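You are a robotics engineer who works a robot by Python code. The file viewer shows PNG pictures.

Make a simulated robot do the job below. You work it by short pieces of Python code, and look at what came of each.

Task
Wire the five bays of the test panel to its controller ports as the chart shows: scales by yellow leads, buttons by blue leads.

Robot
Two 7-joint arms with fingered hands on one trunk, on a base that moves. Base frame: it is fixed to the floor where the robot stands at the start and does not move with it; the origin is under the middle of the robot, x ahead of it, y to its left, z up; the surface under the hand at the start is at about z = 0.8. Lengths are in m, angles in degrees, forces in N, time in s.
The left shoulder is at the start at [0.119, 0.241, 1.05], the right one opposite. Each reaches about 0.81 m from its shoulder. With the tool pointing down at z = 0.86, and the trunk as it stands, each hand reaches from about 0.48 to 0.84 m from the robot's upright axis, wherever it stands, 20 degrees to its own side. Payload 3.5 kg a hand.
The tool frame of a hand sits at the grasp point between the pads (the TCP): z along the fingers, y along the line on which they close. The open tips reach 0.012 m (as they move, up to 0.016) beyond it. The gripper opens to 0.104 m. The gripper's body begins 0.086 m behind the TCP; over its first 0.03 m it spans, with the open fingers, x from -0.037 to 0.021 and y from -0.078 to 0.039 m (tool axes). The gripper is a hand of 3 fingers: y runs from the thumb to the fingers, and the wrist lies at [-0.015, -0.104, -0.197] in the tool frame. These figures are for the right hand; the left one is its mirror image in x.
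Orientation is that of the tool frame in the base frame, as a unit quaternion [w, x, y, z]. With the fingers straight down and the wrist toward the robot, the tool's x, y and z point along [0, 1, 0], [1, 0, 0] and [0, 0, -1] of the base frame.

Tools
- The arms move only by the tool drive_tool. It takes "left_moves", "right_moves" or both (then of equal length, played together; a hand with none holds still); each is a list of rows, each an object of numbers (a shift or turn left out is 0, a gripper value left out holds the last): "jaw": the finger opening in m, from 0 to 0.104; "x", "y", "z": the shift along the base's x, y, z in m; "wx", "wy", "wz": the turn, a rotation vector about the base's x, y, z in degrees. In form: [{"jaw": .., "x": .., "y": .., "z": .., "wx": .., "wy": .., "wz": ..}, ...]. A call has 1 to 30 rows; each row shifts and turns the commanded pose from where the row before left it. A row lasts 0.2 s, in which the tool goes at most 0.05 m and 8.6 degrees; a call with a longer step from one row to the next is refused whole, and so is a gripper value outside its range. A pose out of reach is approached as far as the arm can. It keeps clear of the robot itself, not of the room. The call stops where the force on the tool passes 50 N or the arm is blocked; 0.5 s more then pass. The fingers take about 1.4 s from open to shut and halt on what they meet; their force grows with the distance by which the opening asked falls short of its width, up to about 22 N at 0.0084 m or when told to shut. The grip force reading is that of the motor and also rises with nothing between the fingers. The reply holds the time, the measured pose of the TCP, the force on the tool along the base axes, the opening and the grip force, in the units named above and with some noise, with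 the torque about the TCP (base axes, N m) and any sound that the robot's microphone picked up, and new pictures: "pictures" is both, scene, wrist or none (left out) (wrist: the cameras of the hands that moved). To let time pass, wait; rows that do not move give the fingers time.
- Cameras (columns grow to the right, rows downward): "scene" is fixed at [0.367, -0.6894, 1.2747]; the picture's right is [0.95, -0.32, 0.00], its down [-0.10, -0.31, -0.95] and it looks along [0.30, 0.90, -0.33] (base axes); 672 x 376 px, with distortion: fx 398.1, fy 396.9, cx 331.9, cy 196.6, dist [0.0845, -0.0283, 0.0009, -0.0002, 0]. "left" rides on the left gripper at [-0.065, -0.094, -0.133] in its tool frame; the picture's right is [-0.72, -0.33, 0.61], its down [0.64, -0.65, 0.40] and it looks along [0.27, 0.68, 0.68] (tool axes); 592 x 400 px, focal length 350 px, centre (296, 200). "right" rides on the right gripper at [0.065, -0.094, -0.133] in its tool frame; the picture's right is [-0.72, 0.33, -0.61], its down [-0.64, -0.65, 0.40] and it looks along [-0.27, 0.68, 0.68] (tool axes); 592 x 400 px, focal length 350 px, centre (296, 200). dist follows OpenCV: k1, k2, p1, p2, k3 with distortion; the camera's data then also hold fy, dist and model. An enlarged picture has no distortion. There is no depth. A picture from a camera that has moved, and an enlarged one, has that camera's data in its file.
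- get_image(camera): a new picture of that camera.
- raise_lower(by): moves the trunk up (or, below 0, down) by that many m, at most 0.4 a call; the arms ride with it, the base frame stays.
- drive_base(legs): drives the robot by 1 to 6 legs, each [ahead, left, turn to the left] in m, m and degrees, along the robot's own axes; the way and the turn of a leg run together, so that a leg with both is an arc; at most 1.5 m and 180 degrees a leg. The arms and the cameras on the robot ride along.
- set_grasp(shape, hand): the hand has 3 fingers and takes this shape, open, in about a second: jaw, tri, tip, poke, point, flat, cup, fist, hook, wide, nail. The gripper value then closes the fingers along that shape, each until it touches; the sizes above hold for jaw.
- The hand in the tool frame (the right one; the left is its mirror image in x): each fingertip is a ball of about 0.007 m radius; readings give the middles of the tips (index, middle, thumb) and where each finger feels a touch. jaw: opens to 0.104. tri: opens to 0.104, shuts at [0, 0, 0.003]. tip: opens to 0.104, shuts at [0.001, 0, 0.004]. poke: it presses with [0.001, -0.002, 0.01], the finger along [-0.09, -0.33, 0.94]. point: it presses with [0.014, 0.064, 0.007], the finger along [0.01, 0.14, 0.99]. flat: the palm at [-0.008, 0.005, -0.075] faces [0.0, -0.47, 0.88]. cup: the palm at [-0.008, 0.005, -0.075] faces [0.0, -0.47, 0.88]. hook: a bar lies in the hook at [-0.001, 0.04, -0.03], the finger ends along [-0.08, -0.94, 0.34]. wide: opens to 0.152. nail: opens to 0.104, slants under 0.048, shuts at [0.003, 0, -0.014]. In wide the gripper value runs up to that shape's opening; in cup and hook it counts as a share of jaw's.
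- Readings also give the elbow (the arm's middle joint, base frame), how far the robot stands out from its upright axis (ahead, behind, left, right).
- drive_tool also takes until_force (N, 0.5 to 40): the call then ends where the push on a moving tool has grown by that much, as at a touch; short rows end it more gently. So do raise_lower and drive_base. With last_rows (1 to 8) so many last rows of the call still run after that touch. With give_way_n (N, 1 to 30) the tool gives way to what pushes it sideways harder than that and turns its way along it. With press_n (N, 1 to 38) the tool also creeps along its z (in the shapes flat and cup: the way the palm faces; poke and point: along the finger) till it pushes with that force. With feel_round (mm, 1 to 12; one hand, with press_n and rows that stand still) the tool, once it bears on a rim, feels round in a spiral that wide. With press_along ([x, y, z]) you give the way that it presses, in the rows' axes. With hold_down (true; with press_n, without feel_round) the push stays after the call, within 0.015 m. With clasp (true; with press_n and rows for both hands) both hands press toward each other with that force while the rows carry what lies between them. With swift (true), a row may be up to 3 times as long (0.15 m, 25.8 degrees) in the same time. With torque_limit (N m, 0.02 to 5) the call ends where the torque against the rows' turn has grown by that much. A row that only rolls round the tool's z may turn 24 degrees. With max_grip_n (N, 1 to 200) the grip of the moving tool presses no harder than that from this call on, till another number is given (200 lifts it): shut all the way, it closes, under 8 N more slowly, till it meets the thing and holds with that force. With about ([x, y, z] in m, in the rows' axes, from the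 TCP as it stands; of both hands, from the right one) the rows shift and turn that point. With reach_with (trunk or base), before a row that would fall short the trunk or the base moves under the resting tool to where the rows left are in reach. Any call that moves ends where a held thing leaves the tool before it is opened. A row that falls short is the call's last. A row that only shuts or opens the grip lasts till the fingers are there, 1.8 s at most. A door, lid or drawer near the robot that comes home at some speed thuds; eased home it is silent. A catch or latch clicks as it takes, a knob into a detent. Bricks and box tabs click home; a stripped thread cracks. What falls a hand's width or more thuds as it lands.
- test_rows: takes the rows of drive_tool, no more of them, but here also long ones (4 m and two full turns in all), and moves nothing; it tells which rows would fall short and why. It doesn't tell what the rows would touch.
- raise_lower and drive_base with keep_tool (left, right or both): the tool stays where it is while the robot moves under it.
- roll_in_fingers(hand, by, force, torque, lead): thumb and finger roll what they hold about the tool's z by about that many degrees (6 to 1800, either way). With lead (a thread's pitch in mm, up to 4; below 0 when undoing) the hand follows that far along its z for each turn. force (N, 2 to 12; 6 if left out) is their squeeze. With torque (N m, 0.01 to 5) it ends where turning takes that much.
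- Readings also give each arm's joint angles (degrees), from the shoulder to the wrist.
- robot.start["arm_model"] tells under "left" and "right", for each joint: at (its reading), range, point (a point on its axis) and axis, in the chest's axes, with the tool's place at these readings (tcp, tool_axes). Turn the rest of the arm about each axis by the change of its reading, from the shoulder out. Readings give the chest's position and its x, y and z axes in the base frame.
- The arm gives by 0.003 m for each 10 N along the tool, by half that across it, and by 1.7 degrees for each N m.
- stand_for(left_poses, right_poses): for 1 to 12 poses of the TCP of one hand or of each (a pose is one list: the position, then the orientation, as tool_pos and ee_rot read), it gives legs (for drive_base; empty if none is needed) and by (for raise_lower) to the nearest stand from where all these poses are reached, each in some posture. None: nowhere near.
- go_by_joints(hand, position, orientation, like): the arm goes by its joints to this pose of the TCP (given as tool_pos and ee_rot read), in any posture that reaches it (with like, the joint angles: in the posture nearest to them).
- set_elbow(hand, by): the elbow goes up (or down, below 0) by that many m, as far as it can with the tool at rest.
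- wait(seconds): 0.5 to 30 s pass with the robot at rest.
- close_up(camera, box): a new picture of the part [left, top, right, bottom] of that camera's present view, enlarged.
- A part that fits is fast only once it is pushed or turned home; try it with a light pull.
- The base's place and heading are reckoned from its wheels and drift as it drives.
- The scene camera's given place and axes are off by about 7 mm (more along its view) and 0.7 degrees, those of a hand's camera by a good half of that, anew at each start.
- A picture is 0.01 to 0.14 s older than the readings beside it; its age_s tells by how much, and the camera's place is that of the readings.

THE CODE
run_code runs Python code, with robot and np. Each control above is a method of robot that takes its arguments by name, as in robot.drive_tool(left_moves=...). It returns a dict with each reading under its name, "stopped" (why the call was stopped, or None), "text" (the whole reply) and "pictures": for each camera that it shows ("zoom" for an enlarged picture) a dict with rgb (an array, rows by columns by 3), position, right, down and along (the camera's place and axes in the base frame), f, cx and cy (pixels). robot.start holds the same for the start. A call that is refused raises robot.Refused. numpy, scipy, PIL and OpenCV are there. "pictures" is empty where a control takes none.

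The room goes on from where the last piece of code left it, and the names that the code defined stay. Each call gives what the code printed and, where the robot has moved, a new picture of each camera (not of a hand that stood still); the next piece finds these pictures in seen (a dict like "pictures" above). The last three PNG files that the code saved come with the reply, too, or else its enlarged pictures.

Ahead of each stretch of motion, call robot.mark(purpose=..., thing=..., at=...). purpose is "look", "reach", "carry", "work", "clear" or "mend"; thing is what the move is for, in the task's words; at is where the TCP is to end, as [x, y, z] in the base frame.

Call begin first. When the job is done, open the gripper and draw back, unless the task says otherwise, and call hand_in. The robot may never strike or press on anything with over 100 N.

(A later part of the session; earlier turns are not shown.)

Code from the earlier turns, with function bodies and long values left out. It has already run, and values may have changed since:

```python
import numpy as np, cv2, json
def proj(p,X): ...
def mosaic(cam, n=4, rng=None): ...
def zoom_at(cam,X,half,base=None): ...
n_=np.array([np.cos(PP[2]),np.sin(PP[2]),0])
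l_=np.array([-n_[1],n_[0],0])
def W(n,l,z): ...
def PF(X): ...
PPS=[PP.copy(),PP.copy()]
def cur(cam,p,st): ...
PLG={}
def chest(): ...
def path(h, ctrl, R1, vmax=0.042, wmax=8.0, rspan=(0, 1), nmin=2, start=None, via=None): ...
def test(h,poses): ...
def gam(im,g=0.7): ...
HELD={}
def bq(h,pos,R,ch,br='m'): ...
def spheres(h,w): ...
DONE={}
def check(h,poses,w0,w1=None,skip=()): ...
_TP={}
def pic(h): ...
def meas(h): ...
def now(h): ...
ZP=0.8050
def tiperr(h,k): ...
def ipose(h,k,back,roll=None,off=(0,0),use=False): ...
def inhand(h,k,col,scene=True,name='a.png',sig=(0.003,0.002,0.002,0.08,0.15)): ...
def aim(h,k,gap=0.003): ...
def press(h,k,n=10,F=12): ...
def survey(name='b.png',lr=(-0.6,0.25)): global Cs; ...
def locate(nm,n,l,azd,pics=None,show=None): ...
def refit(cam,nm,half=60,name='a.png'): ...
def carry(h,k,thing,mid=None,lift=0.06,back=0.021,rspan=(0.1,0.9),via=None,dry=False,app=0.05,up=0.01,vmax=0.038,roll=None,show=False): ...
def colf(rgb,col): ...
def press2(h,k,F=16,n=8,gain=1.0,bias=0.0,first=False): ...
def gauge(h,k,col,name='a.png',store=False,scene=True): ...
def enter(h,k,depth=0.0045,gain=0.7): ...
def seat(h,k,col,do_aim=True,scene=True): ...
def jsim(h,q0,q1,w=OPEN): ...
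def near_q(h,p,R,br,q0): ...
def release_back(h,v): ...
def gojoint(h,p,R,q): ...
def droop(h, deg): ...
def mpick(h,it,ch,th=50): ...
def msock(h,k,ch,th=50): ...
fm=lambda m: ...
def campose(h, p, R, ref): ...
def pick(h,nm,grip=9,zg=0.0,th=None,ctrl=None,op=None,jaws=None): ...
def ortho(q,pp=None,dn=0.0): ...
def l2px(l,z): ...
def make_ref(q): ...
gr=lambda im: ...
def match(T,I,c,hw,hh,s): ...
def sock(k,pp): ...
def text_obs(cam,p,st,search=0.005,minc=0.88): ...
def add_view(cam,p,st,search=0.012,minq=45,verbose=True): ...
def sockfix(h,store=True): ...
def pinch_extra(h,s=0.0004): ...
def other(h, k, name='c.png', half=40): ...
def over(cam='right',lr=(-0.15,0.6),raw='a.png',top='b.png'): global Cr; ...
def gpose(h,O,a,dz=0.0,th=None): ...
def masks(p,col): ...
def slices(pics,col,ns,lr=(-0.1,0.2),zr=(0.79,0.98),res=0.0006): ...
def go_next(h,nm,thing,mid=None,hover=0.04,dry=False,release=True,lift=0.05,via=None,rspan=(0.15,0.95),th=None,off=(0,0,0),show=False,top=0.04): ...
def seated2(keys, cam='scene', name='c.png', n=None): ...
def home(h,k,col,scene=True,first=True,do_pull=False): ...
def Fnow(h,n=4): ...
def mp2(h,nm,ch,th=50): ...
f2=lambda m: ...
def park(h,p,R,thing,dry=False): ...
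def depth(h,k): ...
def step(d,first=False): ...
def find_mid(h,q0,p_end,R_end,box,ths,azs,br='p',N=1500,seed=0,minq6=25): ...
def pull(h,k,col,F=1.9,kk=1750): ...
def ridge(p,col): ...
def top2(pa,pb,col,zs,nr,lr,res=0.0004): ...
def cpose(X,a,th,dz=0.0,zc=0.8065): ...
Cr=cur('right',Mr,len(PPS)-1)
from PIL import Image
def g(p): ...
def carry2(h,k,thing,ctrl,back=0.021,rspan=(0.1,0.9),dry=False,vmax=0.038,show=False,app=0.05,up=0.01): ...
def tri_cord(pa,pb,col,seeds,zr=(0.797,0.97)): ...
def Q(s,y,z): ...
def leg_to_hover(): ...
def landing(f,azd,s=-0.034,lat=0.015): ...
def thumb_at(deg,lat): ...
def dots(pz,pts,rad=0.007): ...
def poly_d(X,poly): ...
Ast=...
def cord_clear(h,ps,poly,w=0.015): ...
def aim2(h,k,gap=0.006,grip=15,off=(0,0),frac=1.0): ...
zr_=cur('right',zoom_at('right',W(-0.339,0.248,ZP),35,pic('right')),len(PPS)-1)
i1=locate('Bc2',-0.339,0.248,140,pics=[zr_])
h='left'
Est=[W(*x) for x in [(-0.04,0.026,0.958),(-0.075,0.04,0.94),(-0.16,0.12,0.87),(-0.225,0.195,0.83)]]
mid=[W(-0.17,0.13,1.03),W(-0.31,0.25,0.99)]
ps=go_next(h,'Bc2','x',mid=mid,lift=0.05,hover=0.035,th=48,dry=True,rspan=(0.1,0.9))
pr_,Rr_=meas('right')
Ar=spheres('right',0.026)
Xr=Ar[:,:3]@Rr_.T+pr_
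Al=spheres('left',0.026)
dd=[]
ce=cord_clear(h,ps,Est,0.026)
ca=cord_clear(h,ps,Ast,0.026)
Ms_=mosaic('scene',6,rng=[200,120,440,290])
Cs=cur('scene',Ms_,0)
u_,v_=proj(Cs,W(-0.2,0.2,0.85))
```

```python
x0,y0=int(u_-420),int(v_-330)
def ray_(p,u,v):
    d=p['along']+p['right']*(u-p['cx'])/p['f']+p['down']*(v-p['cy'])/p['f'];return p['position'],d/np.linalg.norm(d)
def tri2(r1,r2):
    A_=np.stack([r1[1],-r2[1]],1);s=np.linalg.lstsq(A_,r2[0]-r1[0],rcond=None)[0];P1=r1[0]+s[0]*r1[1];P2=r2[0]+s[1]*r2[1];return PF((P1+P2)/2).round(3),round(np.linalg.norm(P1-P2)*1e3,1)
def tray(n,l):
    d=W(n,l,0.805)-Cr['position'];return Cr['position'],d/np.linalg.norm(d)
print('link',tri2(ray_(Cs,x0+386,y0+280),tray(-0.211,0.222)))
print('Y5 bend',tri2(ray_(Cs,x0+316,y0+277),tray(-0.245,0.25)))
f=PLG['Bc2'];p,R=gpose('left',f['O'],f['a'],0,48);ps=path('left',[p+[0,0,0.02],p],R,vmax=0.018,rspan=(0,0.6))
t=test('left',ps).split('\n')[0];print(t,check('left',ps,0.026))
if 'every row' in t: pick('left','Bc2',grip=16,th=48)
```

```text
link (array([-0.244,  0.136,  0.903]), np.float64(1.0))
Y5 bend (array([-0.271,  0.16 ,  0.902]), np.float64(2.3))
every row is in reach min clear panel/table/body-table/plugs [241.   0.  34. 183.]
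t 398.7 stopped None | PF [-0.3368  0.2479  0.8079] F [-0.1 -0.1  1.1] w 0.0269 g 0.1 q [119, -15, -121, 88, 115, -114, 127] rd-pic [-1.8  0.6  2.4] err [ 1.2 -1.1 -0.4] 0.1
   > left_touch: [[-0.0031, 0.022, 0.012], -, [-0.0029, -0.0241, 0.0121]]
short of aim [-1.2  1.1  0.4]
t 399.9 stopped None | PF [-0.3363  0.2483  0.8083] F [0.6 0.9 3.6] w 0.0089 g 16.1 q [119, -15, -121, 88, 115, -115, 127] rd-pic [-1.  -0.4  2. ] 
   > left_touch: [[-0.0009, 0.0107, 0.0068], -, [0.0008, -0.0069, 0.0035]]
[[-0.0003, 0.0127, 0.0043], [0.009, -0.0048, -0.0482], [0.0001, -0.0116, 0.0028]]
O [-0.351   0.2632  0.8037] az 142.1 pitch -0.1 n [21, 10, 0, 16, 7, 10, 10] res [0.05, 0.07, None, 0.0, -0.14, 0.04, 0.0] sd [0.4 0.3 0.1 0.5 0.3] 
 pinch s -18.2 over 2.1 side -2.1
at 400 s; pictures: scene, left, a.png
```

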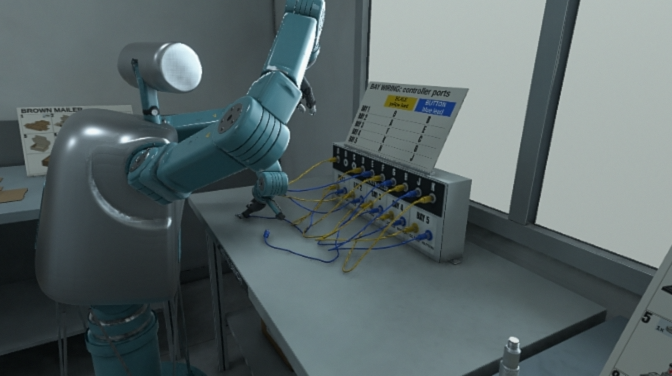

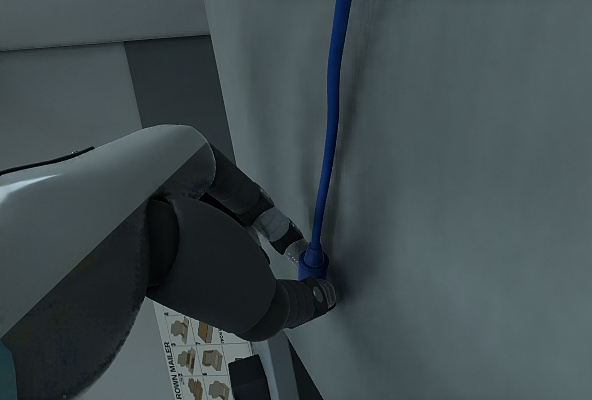

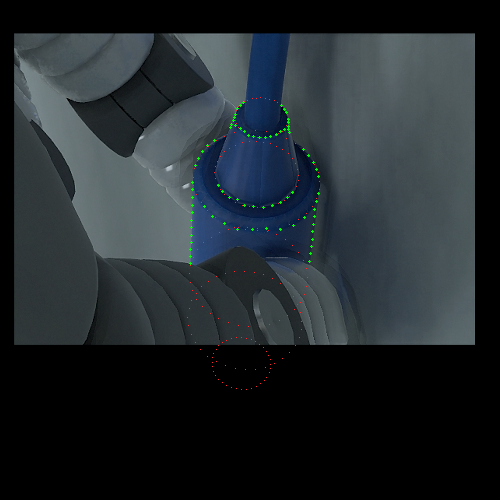

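```python
over('right',raw=None,top='b.png')
Image.fromarray(gam(Cr['rgb'][150:1200,0:1100],0.8)).save('c.png')
Ms_=mosaic('scene',6,rng=[200,120,440,290]);Cs=cur('scene',Ms_,0)
u_,v_=proj(Cs,W(-0.2,0.2,0.85));Image.fromarray(gam(Cs['rgb'][int(v_-330):int(v_+330),int(u_-420):int(u_+720)],0.8)).save('a.png')
```

```text
at 400 s; pictures: b.png, c.png, a.png
```

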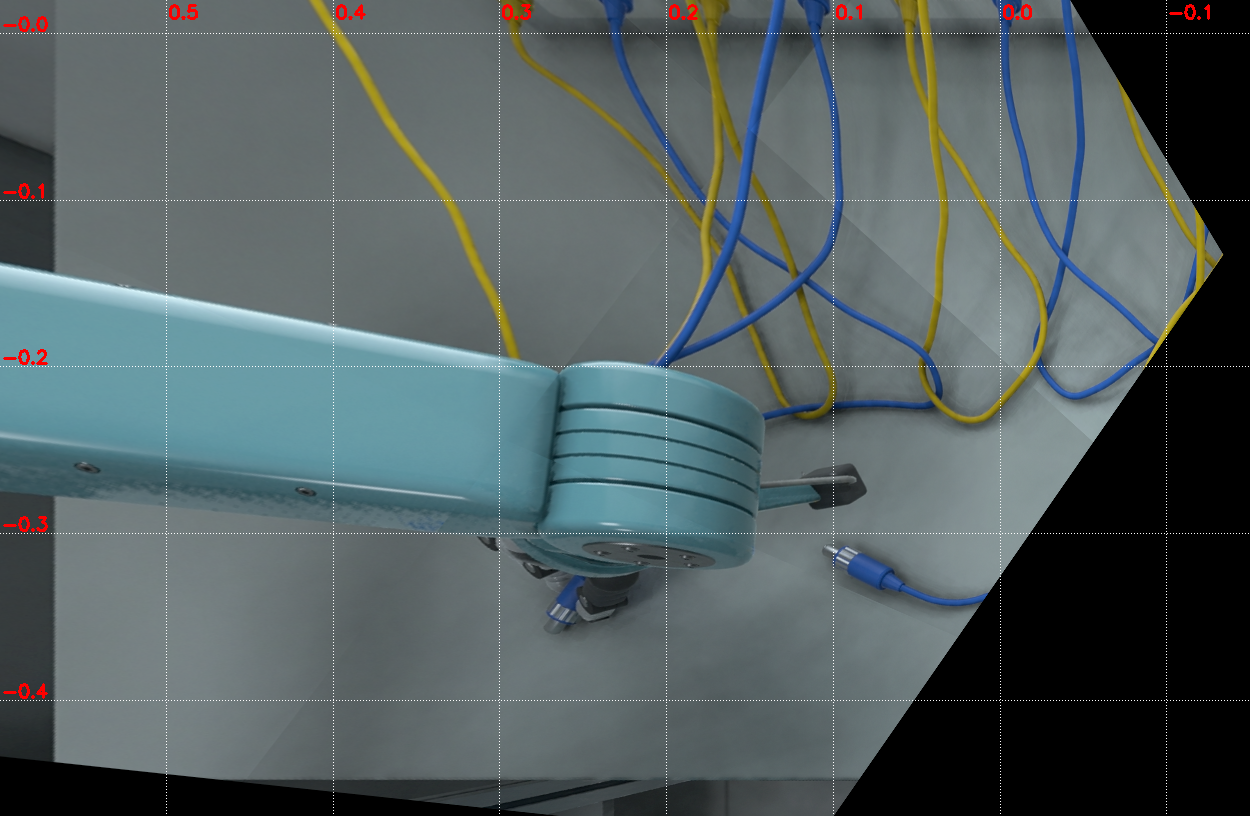

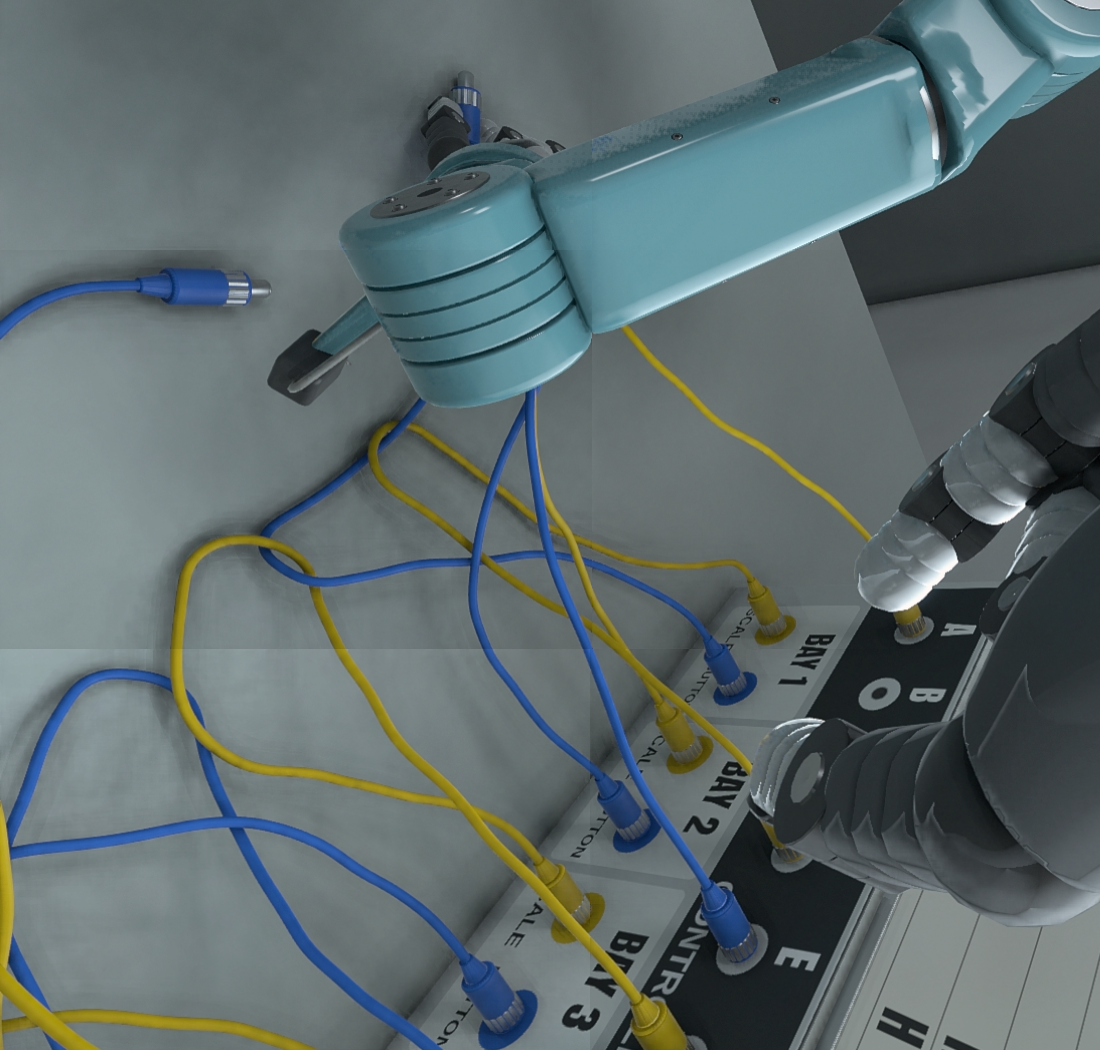

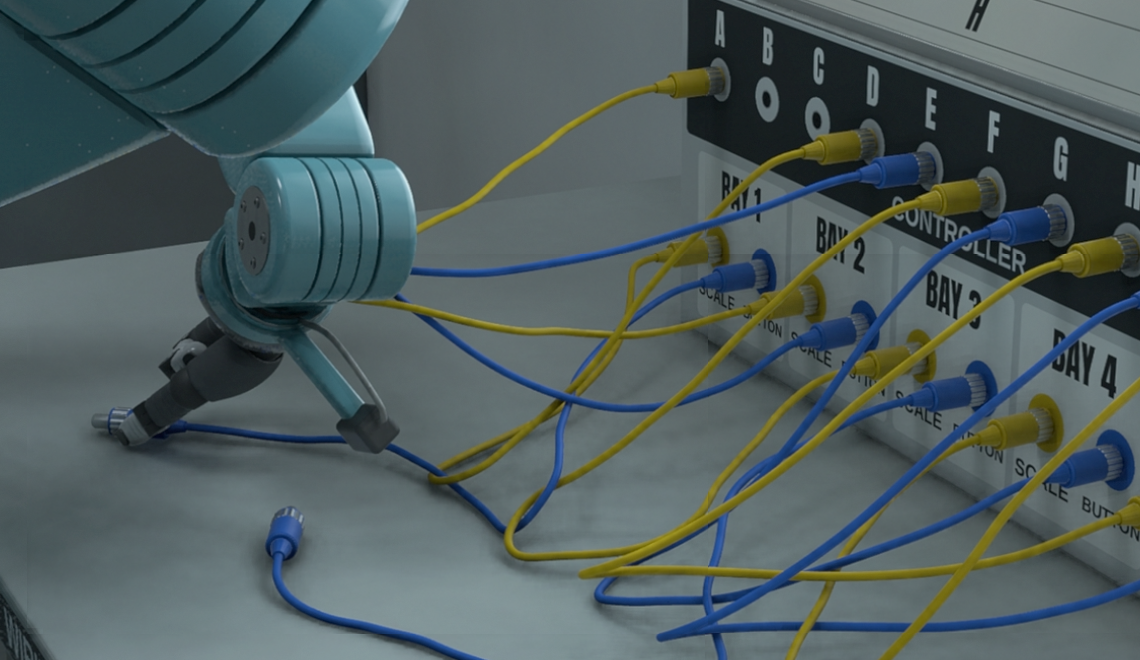

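```python
h='left';HB=HELD[h];droop(h,8);p0,_=now(h)
Lp=[W(*x) for x in [(-0.04,0.026,0.958),(-0.17,0.095,0.912),(-0.244,0.136,0.903),(-0.271,0.16,0.902),(-0.18,0.215,0.915),(-0.04,0.234,0.958)]]
for ctrl,rs in [([W(-0.37,0.25,0.85),W(-0.42,0.14,0.92),W(-0.30,0.03,1.01),W(-0.17,0.10,0.99)],(0.03,0.7))]:
    p1,R1=ipose(h,'B',0.025,None)
    ps=path(h,ctrl+[p1-0.04*n_+[0,0,0.012],p1],R1,vmax=0.035,rspan=rs)
    print(test(h,ps).split('\n')[0][:300]);cc=cord_clear(h,ps,Lp)
    for (p_,R_),c_ in zip(ps,cc):
        tail=p_+R_@(HELD[h][0]-0.04*HELD[h][1]);a__=R_@HELD[h][1]
        Xl=Al[:,:3]@R_.T+p_;dr=round((np.linalg.norm(Xl[:,None]-Xr[None],axis=2)-Al[:,3][:,None]-Ar[:,3][None]).min()*1e3)
        print(PF(p_).round(3),'az',round(np.degrees(np.arctan2(a__@l_,a__@n_))),'loops',c_,'cord',round(np.linalg.norm(tail-W(-0.225,0.115,0.802)),3),'right',dr)
```

```text
left hand would fall short: row 7 (row 7: joint 2, 6 at its end (1 is at the shoulder); short by 0.009 m and 3.0 degrees; another posture of the arm reaches the last pose; with reach_with the robot looks for a place from which the rows are in reach)
[-0.344  0.246  0.819] az 141 loops 9 cord 0.16 right 182
[-0.353  0.239  0.832] az 135 loops 21 cord 0.161 right 171
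[-0.359  0.228  0.845] az 128 loops 25 cord 0.161 right 163
[-0.363  0.217  0.857] az 122 loops 23 cord 0.16 right 158
[-0.364  0.206  0.868] az 115 loops 27 cord 0.16 right 157
[-0.364  0.194  0.879] az 108 loops 39 cord 0.161 right 157
[-0.362  0.183  0.889] az 101 loops 38 cord 0.161 right 158
[-0.358  0.172  0.899] az 94 loops 41 cord 0.163 right 160
[-0.353  0.162  0.908] az 87 loops 48 cord 0.164 right 162
[-0.347  0.153  0.917] az 80 loops 52 cord 0.165 right 163
[-0.34   0.144  0.926] az 73 loops 54 cord 0.167 right 164
[-0.331  0.136  0.934] az 66 loops 54 cord 0.168 right 165
[-0.321  0.129  0.941] az 59 loops 56 cord 0.169 right 164
[-0.31   0.123  0.948] az 52 loops 59 cord 0.17 right 163
[-0.298  0.118  0.955] az 45 loops 61 cord 0.17 right 162
[-0.284  0.114  0.961] az 38 loops 61 cord 0.17 right 156
[-0.269  0.111  0.966] az 31 loops 60 cord 0.17 right 152
[-0.253  0.11   0.971] az 24 loops 60 cord 0.17 right 149
[-0.236  0.111  0.974] az 18 loops 60 cord 0.17 right 149
[-0.217  0.114  0.977] az 12 loops 60 cord 0.171 right 153
[-0.196  0.118  0.979] az 6 loops 59 cord 0.173 right 162
[-0.172  0.126  0.98 ] az 0 loops 59 cord 0.177 right 175
[-0.142  0.139  0.979] az 0 loops 63 cord 0.185 right 194
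[-0.112  0.155  0.976] az 0 loops 57 cord 0.197 right 219
[-0.082  0.171  0.972] az 0 loops 39 cord 0.213 right 246
[-0.057  0.183  0.966] az 0 loops 24 cord 0.227 right 270
[-0.045  0.185  0.963] az 0 loops 19 cord 0.233 right 279
at 400 s; pictures: scene
```

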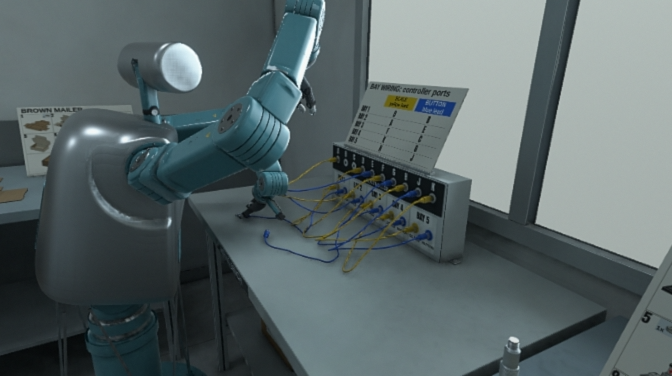

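```python
best_=None
for ctrl,rs in [([W(-0.36,0.265,0.85),W(-0.41,0.22,0.91),W(-0.32,0.0,1.0),W(-0.17,0.09,0.99)],(0.02,0.6)),([W(-0.35,0.28,0.85),W(-0.41,0.24,0.91),W(-0.33,-0.01,1.0),W(-0.17,0.09,0.99)],(0.02,0.55))]:
    ps=path(h,ctrl+[p1-0.04*n_+[0,0,0.012],p1],R1,vmax=0.035,rspan=rs)
    t=test(h,ps).split('\n')[0];print(len(ps),t[:200]);cc=cord_clear(h,ps,Lp);print(cc)
    print(PF(np.array([x[0] for x in ps])).round(3)[::2].tolist())
    if best_ is None and 'every row' in t: best_=(ctrl,rs)
if best_:
    r=carry2(h,'B','blue lead to port B',best_[0],back=0.025,vmax=0.035,app=0.04,up=0.012,rspan=best_[1])
    _TP.clear(); print(gauge(h,'B','B',store=True))
    Ms_=mosaic('scene',6,rng=[200,120,440,290]);Cs=cur('scene',Ms_,0)
    u_,v_=proj(Cs,W(-0.2,0.2,0.85));Image.fromarray(gam(Cs['rgb'][int(v_-400):int(v_+330),int(u_-320):int(u_+720)],0.8)).save('b.png')
```

```text
28 left hand would fall short: row 10, 11, 12, 13, 14, 15, 16, 17, 18, 19, 20 (row 10: the arm would meet the robot's body; short by 0.003 m and 2.0 degrees; another posture of the arm reaches the last p
[7, 25, 28, 34, 30, 32, 40, 43, 41, 44, 49, 50, 49, 48, 49, 52, 51, 51, 53, 54, 56, 57, 56, 60, 58, 39, 24, 19]
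[[-0.341, 0.251, 0.817], [-0.353, 0.246, 0.839], [-0.358, 0.234, 0.858], [-0.359, 0.218, 0.876], [-0.356, 0.2, 0.892], [-0.349, 0.181, 0.907], [-0.337, 0.163, 0.922], [-0.322, 0.145, 0.936], [-0.301, 0.13, 0.949], [-0.273, 0.118, 0.961], [-0.235, 0.112, 0.971], [-0.171, 0.124, 0.978], [-0.11, 0.153, 0.975], [-0.057, 0.182, 0.966]]
28 left hand would fall short: row 9, 10, 11, 12, 13, 14, 15, 16, 17, 18 (row 9: the arm would meet the robot's body; short by 0.008 m and 5.0 degrees; another posture of the arm reaches the last pose; w
[6, 23, 30, 35, 34, 34, 39, 48, 45, 45, 48, 53, 52, 50, 49, 49, 51, 49, 50, 53, 56, 57, 56, 60, 58, 40, 24, 19]
[[-0.34, 0.253, 0.817], [-0.349, 0.254, 0.838], [-0.354, 0.246, 0.855], [-0.356, 0.232, 0.872], [-0.355, 0.216, 0.887], [-0.351, 0.197, 0.902], [-0.342, 0.179, 0.916], [-0.33, 0.16, 0.93], [-0.312, 0.141, 0.943], [-0.287, 0.125, 0.956], [-0.241, 0.113, 0.97], [-0.174, 0.123, 0.978], [-0.112, 0.152, 0.975], [-0.057, 0.182, 0.966]]
at 400 s; pictures: scene
```

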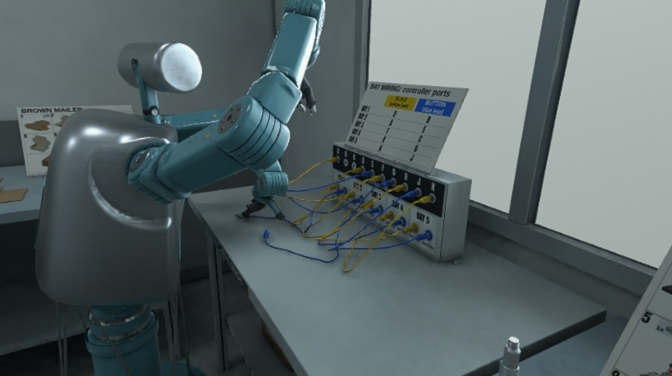

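```python
best_=None
cands=[([W(-0.36,0.255,0.86),W(-0.37,0.21,0.95),W(-0.28,0.03,1.0),W(-0.16,0.09,0.99)],(0.03,0.72)),
([W(-0.36,0.26,0.86),W(-0.37,0.23,0.95),W(-0.27,0.03,1.0),W(-0.16,0.09,0.99)],(0.03,0.78)),
([W(-0.355,0.26,0.87),W(-0.35,0.23,0.96),W(-0.26,0.04,1.0),W(-0.16,0.09,0.99)],(0.03,0.75))]
for ctrl,rs in cands:
    ps=path(h,ctrl+[p1-0.04*n_+[0,0,0.012],p1],R1,vmax=0.035,rspan=rs)
    t=test(h,ps).split('\n')[0];print(len(ps),t[:160]);cc=cord_clear(h,ps,Lp);print(cc)
    print(PF(np.array([x[0] for x in ps])).round(3)[::2].tolist())
```

```text
26 every row is in reach
[6, 21, 24, 23, 21, 29, 26, 25, 31, 33, 35, 38, 44, 49, 53, 56, 58, 58, 58, 58, 58, 61, 60, 40, 24, 19]
[[-0.341, 0.249, 0.821], [-0.348, 0.239, 0.854], [-0.346, 0.222, 0.881], [-0.339, 0.202, 0.904], [-0.327, 0.182, 0.923], [-0.311, 0.163, 0.939], [-0.291, 0.145, 0.953], [-0.268, 0.131, 0.964], [-0.24, 0.122, 0.973], [-0.207, 0.119, 0.978], [-0.167, 0.126, 0.98], [-0.111, 0.151, 0.977], [-0.057, 0.182, 0.966]]
26 every row is in reach
[6, 24, 26, 27, 25, 31, 28, 26, 32, 33, 34, 39, 45, 49, 53, 55, 57, 58, 58, 58, 59, 62, 59, 40, 24, 19]
[[-0.341, 0.25, 0.821], [-0.348, 0.243, 0.856], [-0.345, 0.226, 0.884], [-0.335, 0.206, 0.908], [-0.321, 0.185, 0.927], [-0.303, 0.164, 0.944], [-0.281, 0.146, 0.957], [-0.255, 0.132, 0.967], [-0.226, 0.124, 0.975], [-0.193, 0.122, 0.979], [-0.155, 0.13, 0.98], [-0.109, 0.152, 0.977], [-0.056, 0.182, 0.966]]
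26 every row is in reach
[5, 22, 25, 27, 26, 31, 29, 27, 32, 33, 35, 39, 45, 50, 53, 56, 58, 59, 59, 60, 59, 62, 59, 40, 24, 19]
[[-0.34, 0.25, 0.822], [-0.343, 0.244, 0.859], [-0.338, 0.229, 0.888], [-0.328, 0.211, 0.911], [-0.314, 0.191, 0.93], [-0.297, 0.171, 0.946], [-0.277, 0.153, 0.959], [-0.253, 0.138, 0.969], [-0.226, 0.128, 0.976], [-0.195, 0.124, 0.98], [-0.159, 0.13, 0.981], [-0.11, 0.152, 0.977], [-0.056, 0.182, 0.966]]
at 400 s; pictures: scene
```

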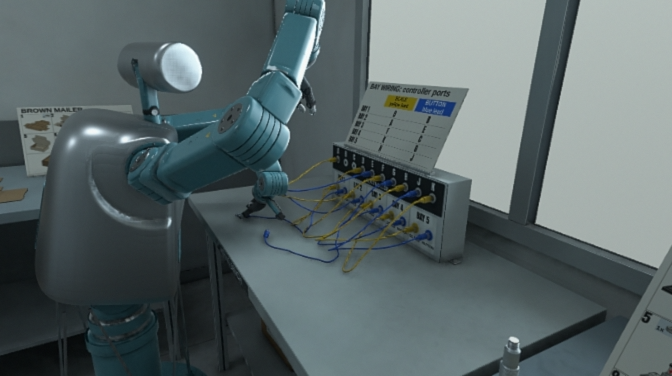

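```python
for ctrl,rs in [([W(-0.36,0.26,0.86),W(-0.375,0.21,0.95),W(-0.28,-0.02,1.0),W(-0.16,0.07,0.99)],(0.03,0.72)),cands[0]]:
    ps=path(h,ctrl+[p1-0.04*n_+[0,0,0.012],p1],R1,vmax=0.035,rspan=rs)
    t=test(h,ps).split('\n')[0];print(len(ps),t[:160],min(cord_clear(h,ps[1:],Lp)))
    if 'every row' in t: break
r=carry2(h,'B','blue lead to port B',ctrl,back=0.025,vmax=0.035,app=0.04,up=0.012,rspan=rs)
_TP.clear(); print(gauge(h,'B','B',store=True))
Ms_=mosaic('scene',6,rng=[200,120,440,290]);Cs=cur('scene',Ms_,0)
u_,v_=proj(Cs,W(-0.2,0.2,0.85));Image.fromarray(gam(Cs['rgb'][int(v_-400):int(v_+330),int(u_-320):int(u_+720)],0.8)).save('b.png')
```

```text
26 every row is in reach 19
26 min clear panel/table/body-table/plugs [35. 30. 65. 11.] every row is in reach
t 405.9 stopped None | PF [-0.0466  0.1848  0.9649] F [ 0.1 -0.8 -0.7] w 0.0105 g 6.6 q [118, 26, -93, 89, 86, -42, -36] rd-pic [-1.  -0.8  0.6] err [-1.2  0.1  1.9] 0.3
   > left_touch: [[-0.0004, 0.008, 0.0042], -, [0.0001, -0.0075, 0.0033]]
[[-0.001, 0.0118, 0.0041], [0.0096, -0.001, -0.0593], [-0.0006, -0.0119, 0.0034]]
marks 30 true-reported [-0.6 -1.   0.2]
n [19, 10, 0, 15, 11, 11, 8] res [0.0, -0.03, None, -0.01, -0.02, 0.15, -0.12] 
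  tip-socket (array([-17.8,  -0.1,   0.4]), array([ 0.4, -2.6])) pinch s -17.0 over 1.8 side -2.1
(array([-17.8,  -0.1,   0.4]), array([ 0.4, -2.6]))
at 406 s; pictures: scene, left, a.png, b.png
```

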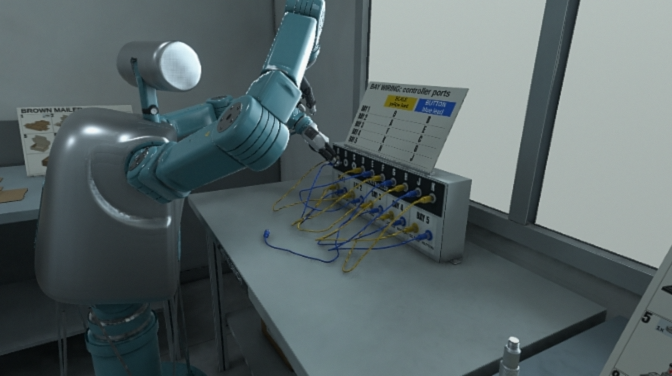

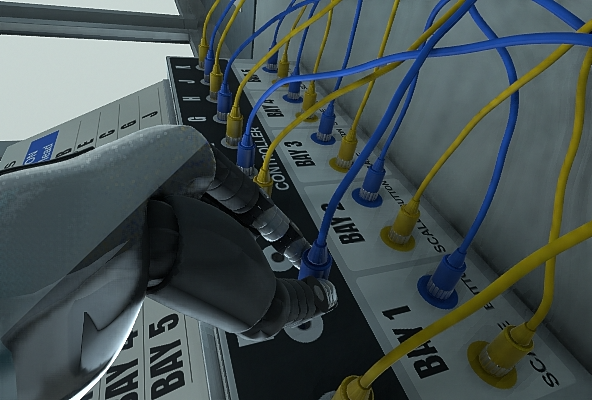

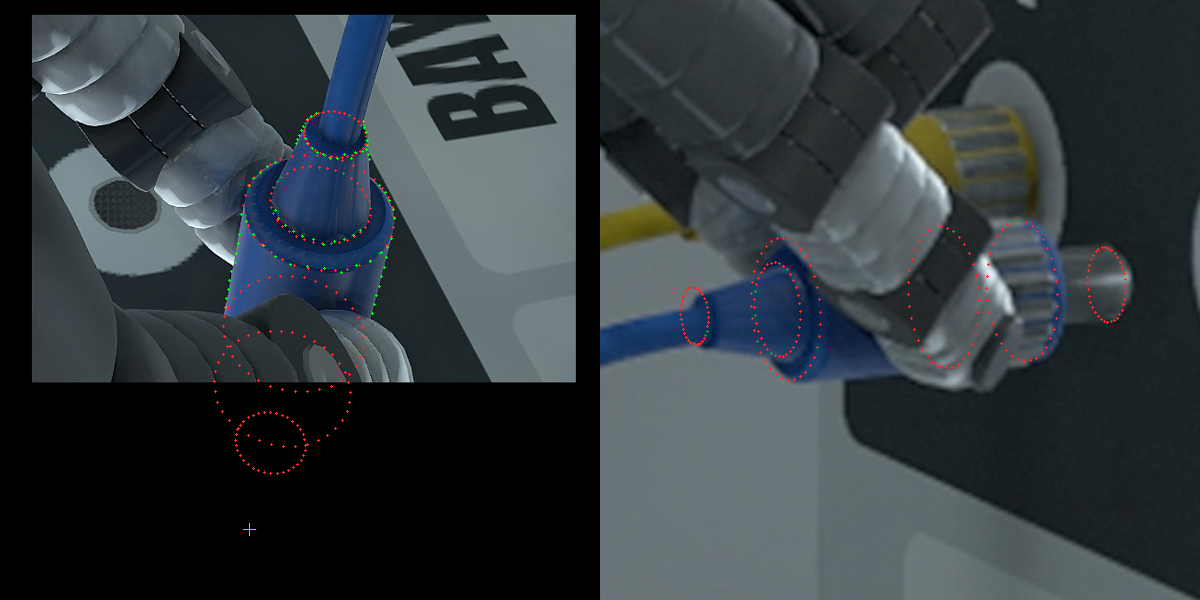

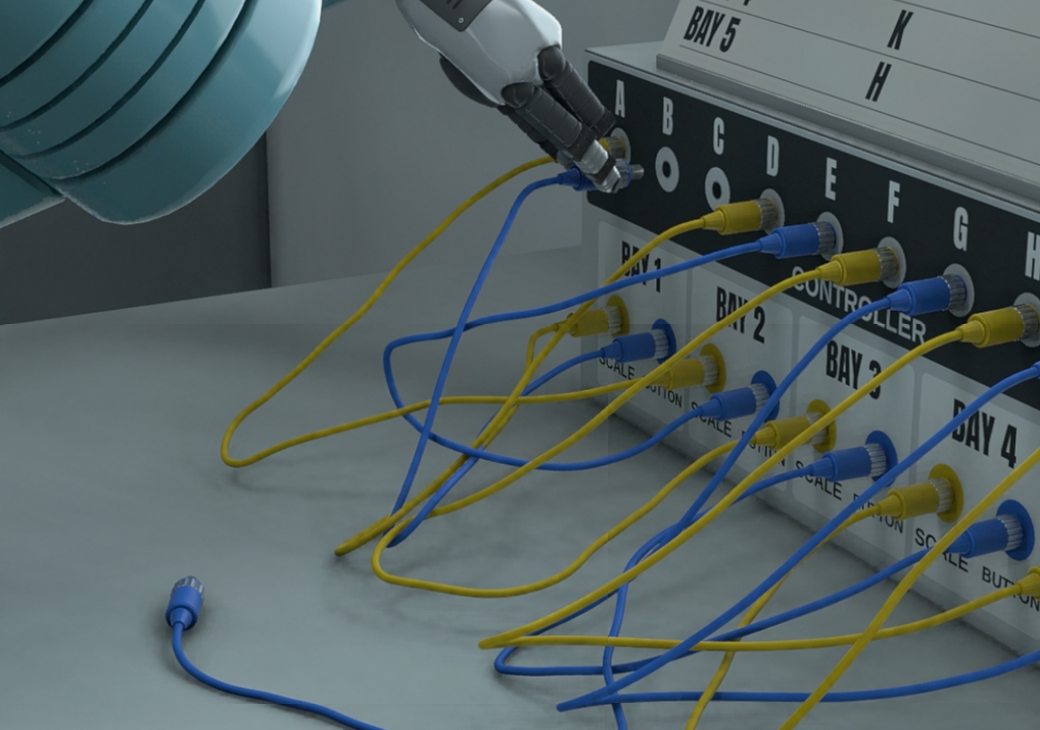

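```python
ok=seat('left','B','B'); print(ok)
```

```text
t 407.4 stopped None | PF [-0.0322  0.1842  0.9615] F [-1.2  1.1  0. ] w 0.0105 g 6.6 q [117, 25, -93, 86, 85, -40, -39] rd-pic [ 0.1 -1.4  0.4] err [-0.3 -0.9 -1.5] 0.4
   > left_touch: [[-0.0006, 0.0079, 0.0048], -, [0.0, -0.0064, 0.0024]]
marks 31 true-reported [ 0.9 -0.4  0.4]
n [20, 10, 0, 14, 9, 10, 9] res [0.01, -0.01, None, 0.02, -0.14, 0.05, -0.05] 
  tip-socket (array([-1.6,  0.5, -0.3]), array([1.4, 1.9])) pinch s -17.2 over 1.7 side -1.9
t 409.2 stopped None | PF [-0.0256  0.1836  0.9631] F [-4.3  0.5 -0.8] w 0.0113 g 16.1 q [117, 24, -93, 84, 86, -40, -40] rd-pic [-0.3 -1.7  0.1] 
   > left_touch: [[-0.0007, 0.0083, 0.0029], -, [-0.0008, -0.0078, 0.002]]
(array([ 5. , -0.1,  1.2]), array([1.4, 1.8]))
marks 31 true-reported [-0.6 -0.5  0.1]
n [20, 10, 0, 16, 11, 11, 10] res [-0.01, 0.03, None, 0.01, -0.01, 0.02, -0.01] 
  tip-socket (array([2.3, 0.7, 0.5]), array([3.3, 0.8])) pinch s -15.9 over 1.7 side -1.9
t 411.0 stopped None | PF [-0.0222  0.1841  0.9654] F [-14.6  -0.5  -0.5] w 0.0098 g 20.1 q [116, 23, -92, 82, 88, -41, -43] rd-pic [ 0.9 -1.6  0.2] 
   > left_touch: [[0.0, 0.0087, 0.0036], -, [-0.0016, -0.0063, 0.0028]]
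[[-0.001, 0.0118, 0.0041], [0.0085, -0.0025, -0.0576], [-0.0022, -0.0109, 0.0024]]
marks 29 true-reported [ 1.  -0.9 -1.4]
n [19, 10, 0, 16, 11, 11, 9] res [-0.02, 0.01, None, 0.01, -0.0, 0.02, -0.03] 
  tip-socket (array([6. , 0.8, 0.4]), array([ 4.1, -0.6])) pinch s -15.7 over 1.8 side -1.9
t 412.8 stopped None | PF [-0.0175  0.1851  0.9628] F [-17.9   0.6   0.4] w 0.0099 g 20.2 q [116, 23, -92, 80, 89, -41, -45] rd-pic [-1.  -1.1  1.8] 
   > left_touch: [[-0.0016, 0.0082, 0.0035], -, [-0.0007, -0.0057, 0.0039]]
   > heard: snap
[[-0.001, 0.0118, 0.0041], [0.0085, -0.0025, -0.0576], [-0.0013, -0.0107, 0.002]]
marks 24 true-reported [ 0.2 -0.8  0.9]
n [18, 10, 0, 16, 9, 11, 10] res [-0.04, 0.01, None, 0.01, 0.02, 0.02, -0.03] 
  tip-socket (array([10. ,  0.8,  0.3]), array([ 2. , -0.4])) pinch s -15.6 over 2.1 side -1.8
True
at 413 s; pictures: scene, left, b.png, c.png, a.png
```

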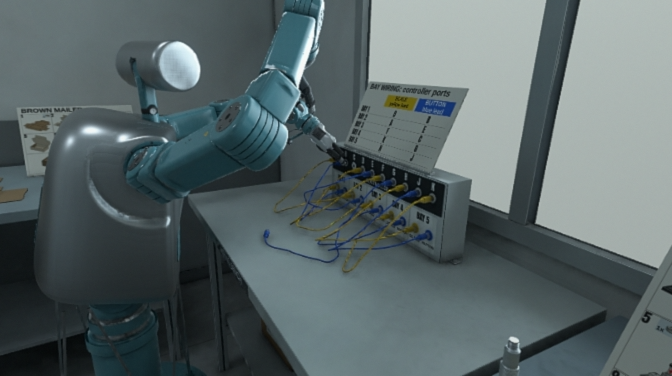

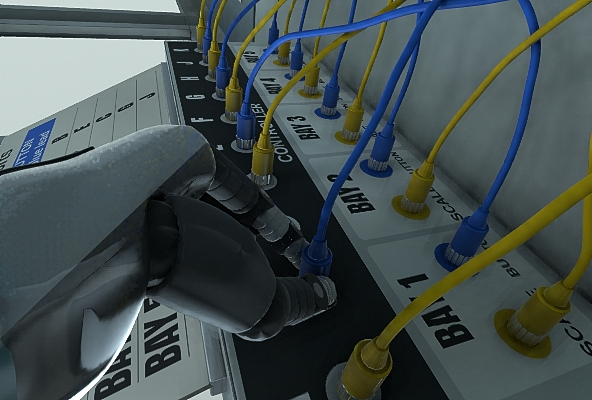

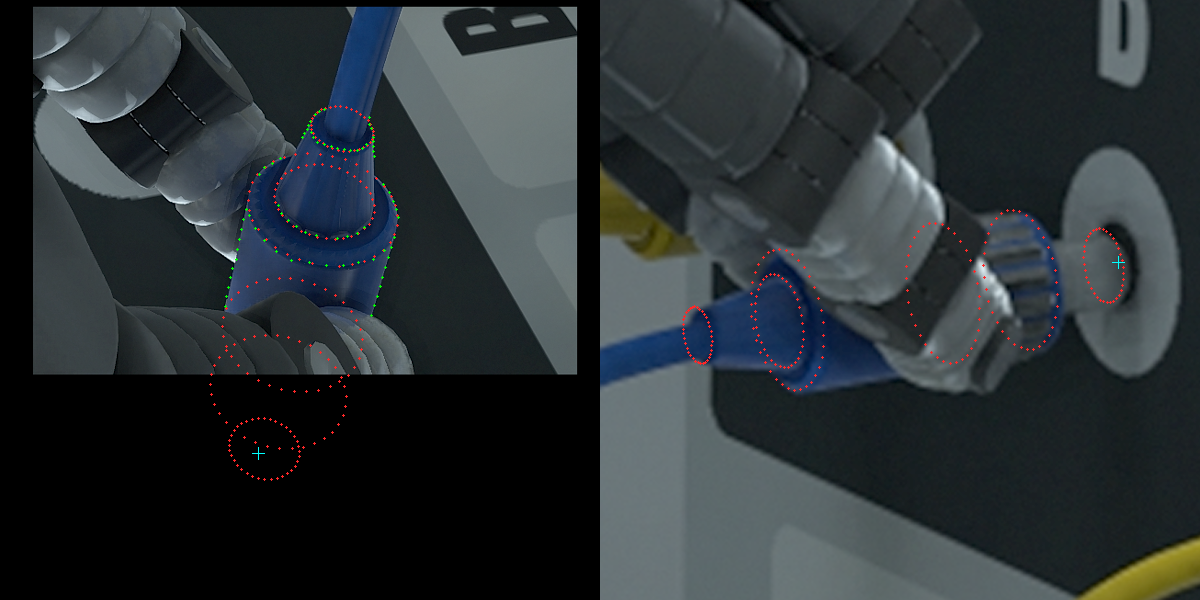

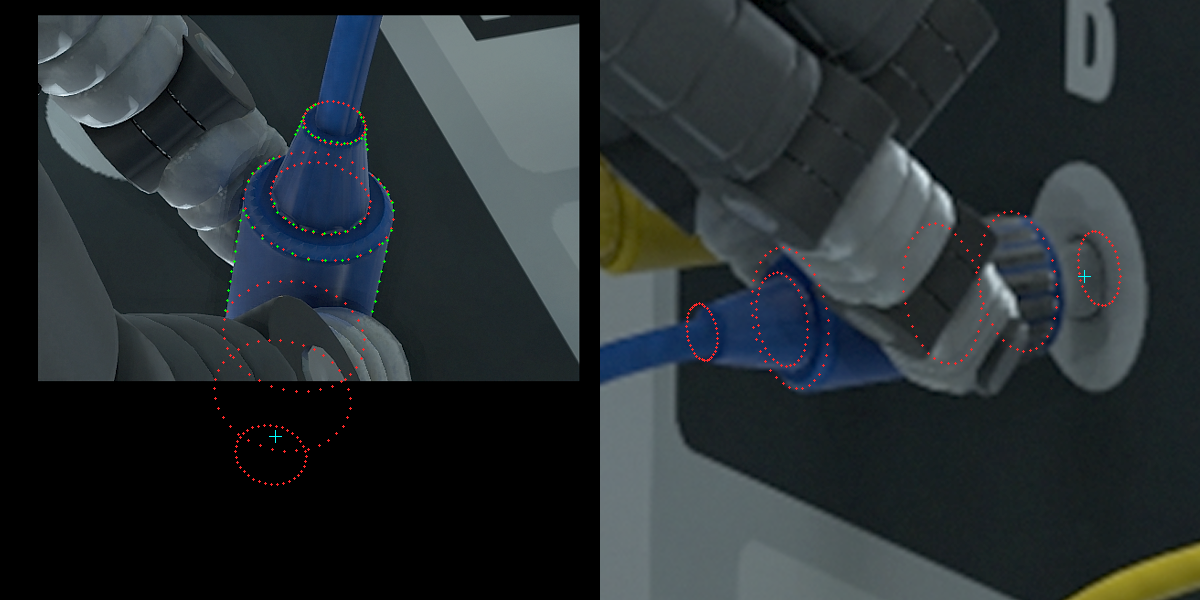

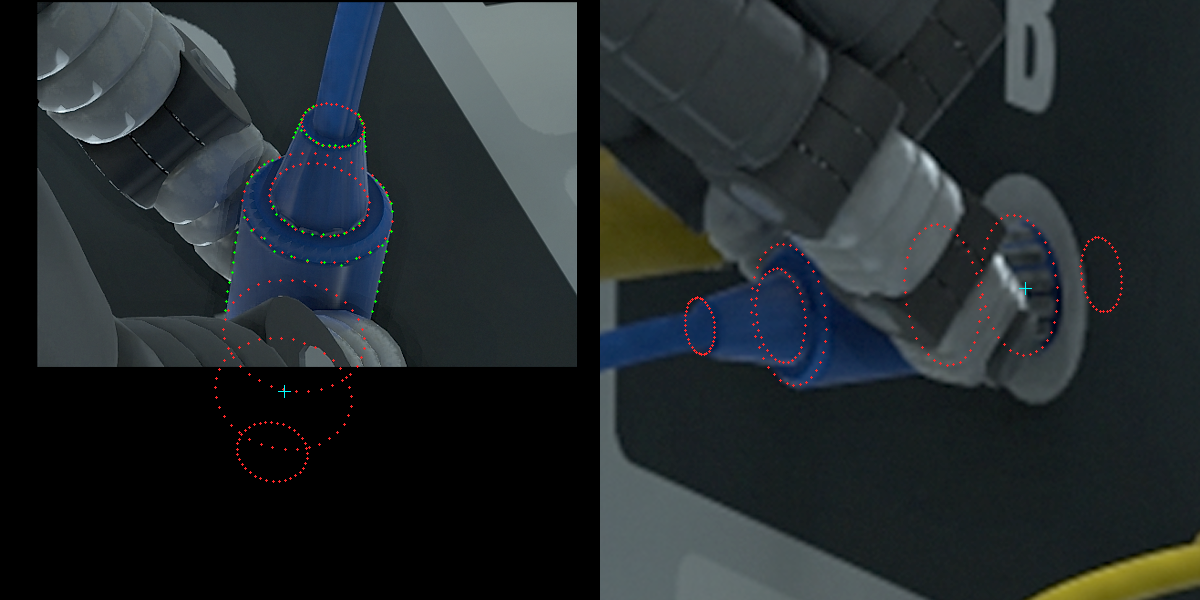

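```python
DONE['B']='Bc2'; print(pull('left','B','B',kk=2050))
over('right',lr=(-0.35,0.4),raw='c.png',top='b.png')
Ms_=mosaic('scene',6,rng=[220,120,480,310]);Cs=cur('scene',Ms_,0)
u_,v_=proj(Cs,W(-0.2,0.0,0.85));Image.fromarray(gam(Cs['rgb'][int(v_-450):int(v_+420),int(u_-480):int(u_+780)],0.8)).save('a.png')
```

```text
pull: back 9.7 mm, mean force [-1.9 -0.2 -1.4] []
pull: back 1.8 mm, mean force [ 0.5 -1.  -1.4] []
marks 26 true-reported [-1.3 -0.1  0.1]
n [20, 10, 0, 15, 11, 11, 10] res [0.02, 0.02, None, 0.03, -0.1, 0.08, -0.02] 
  tip-socket (array([9.4, 1.1, 0.6]), array([-1.6,  0.4])) pinch s -16.2 over 2.4 side -1.9
(array([9.4, 1.1, 0.6]), array([-1.6,  0.4]))
at 415 s; pictures: scene, c.png, b.png, a.png
```

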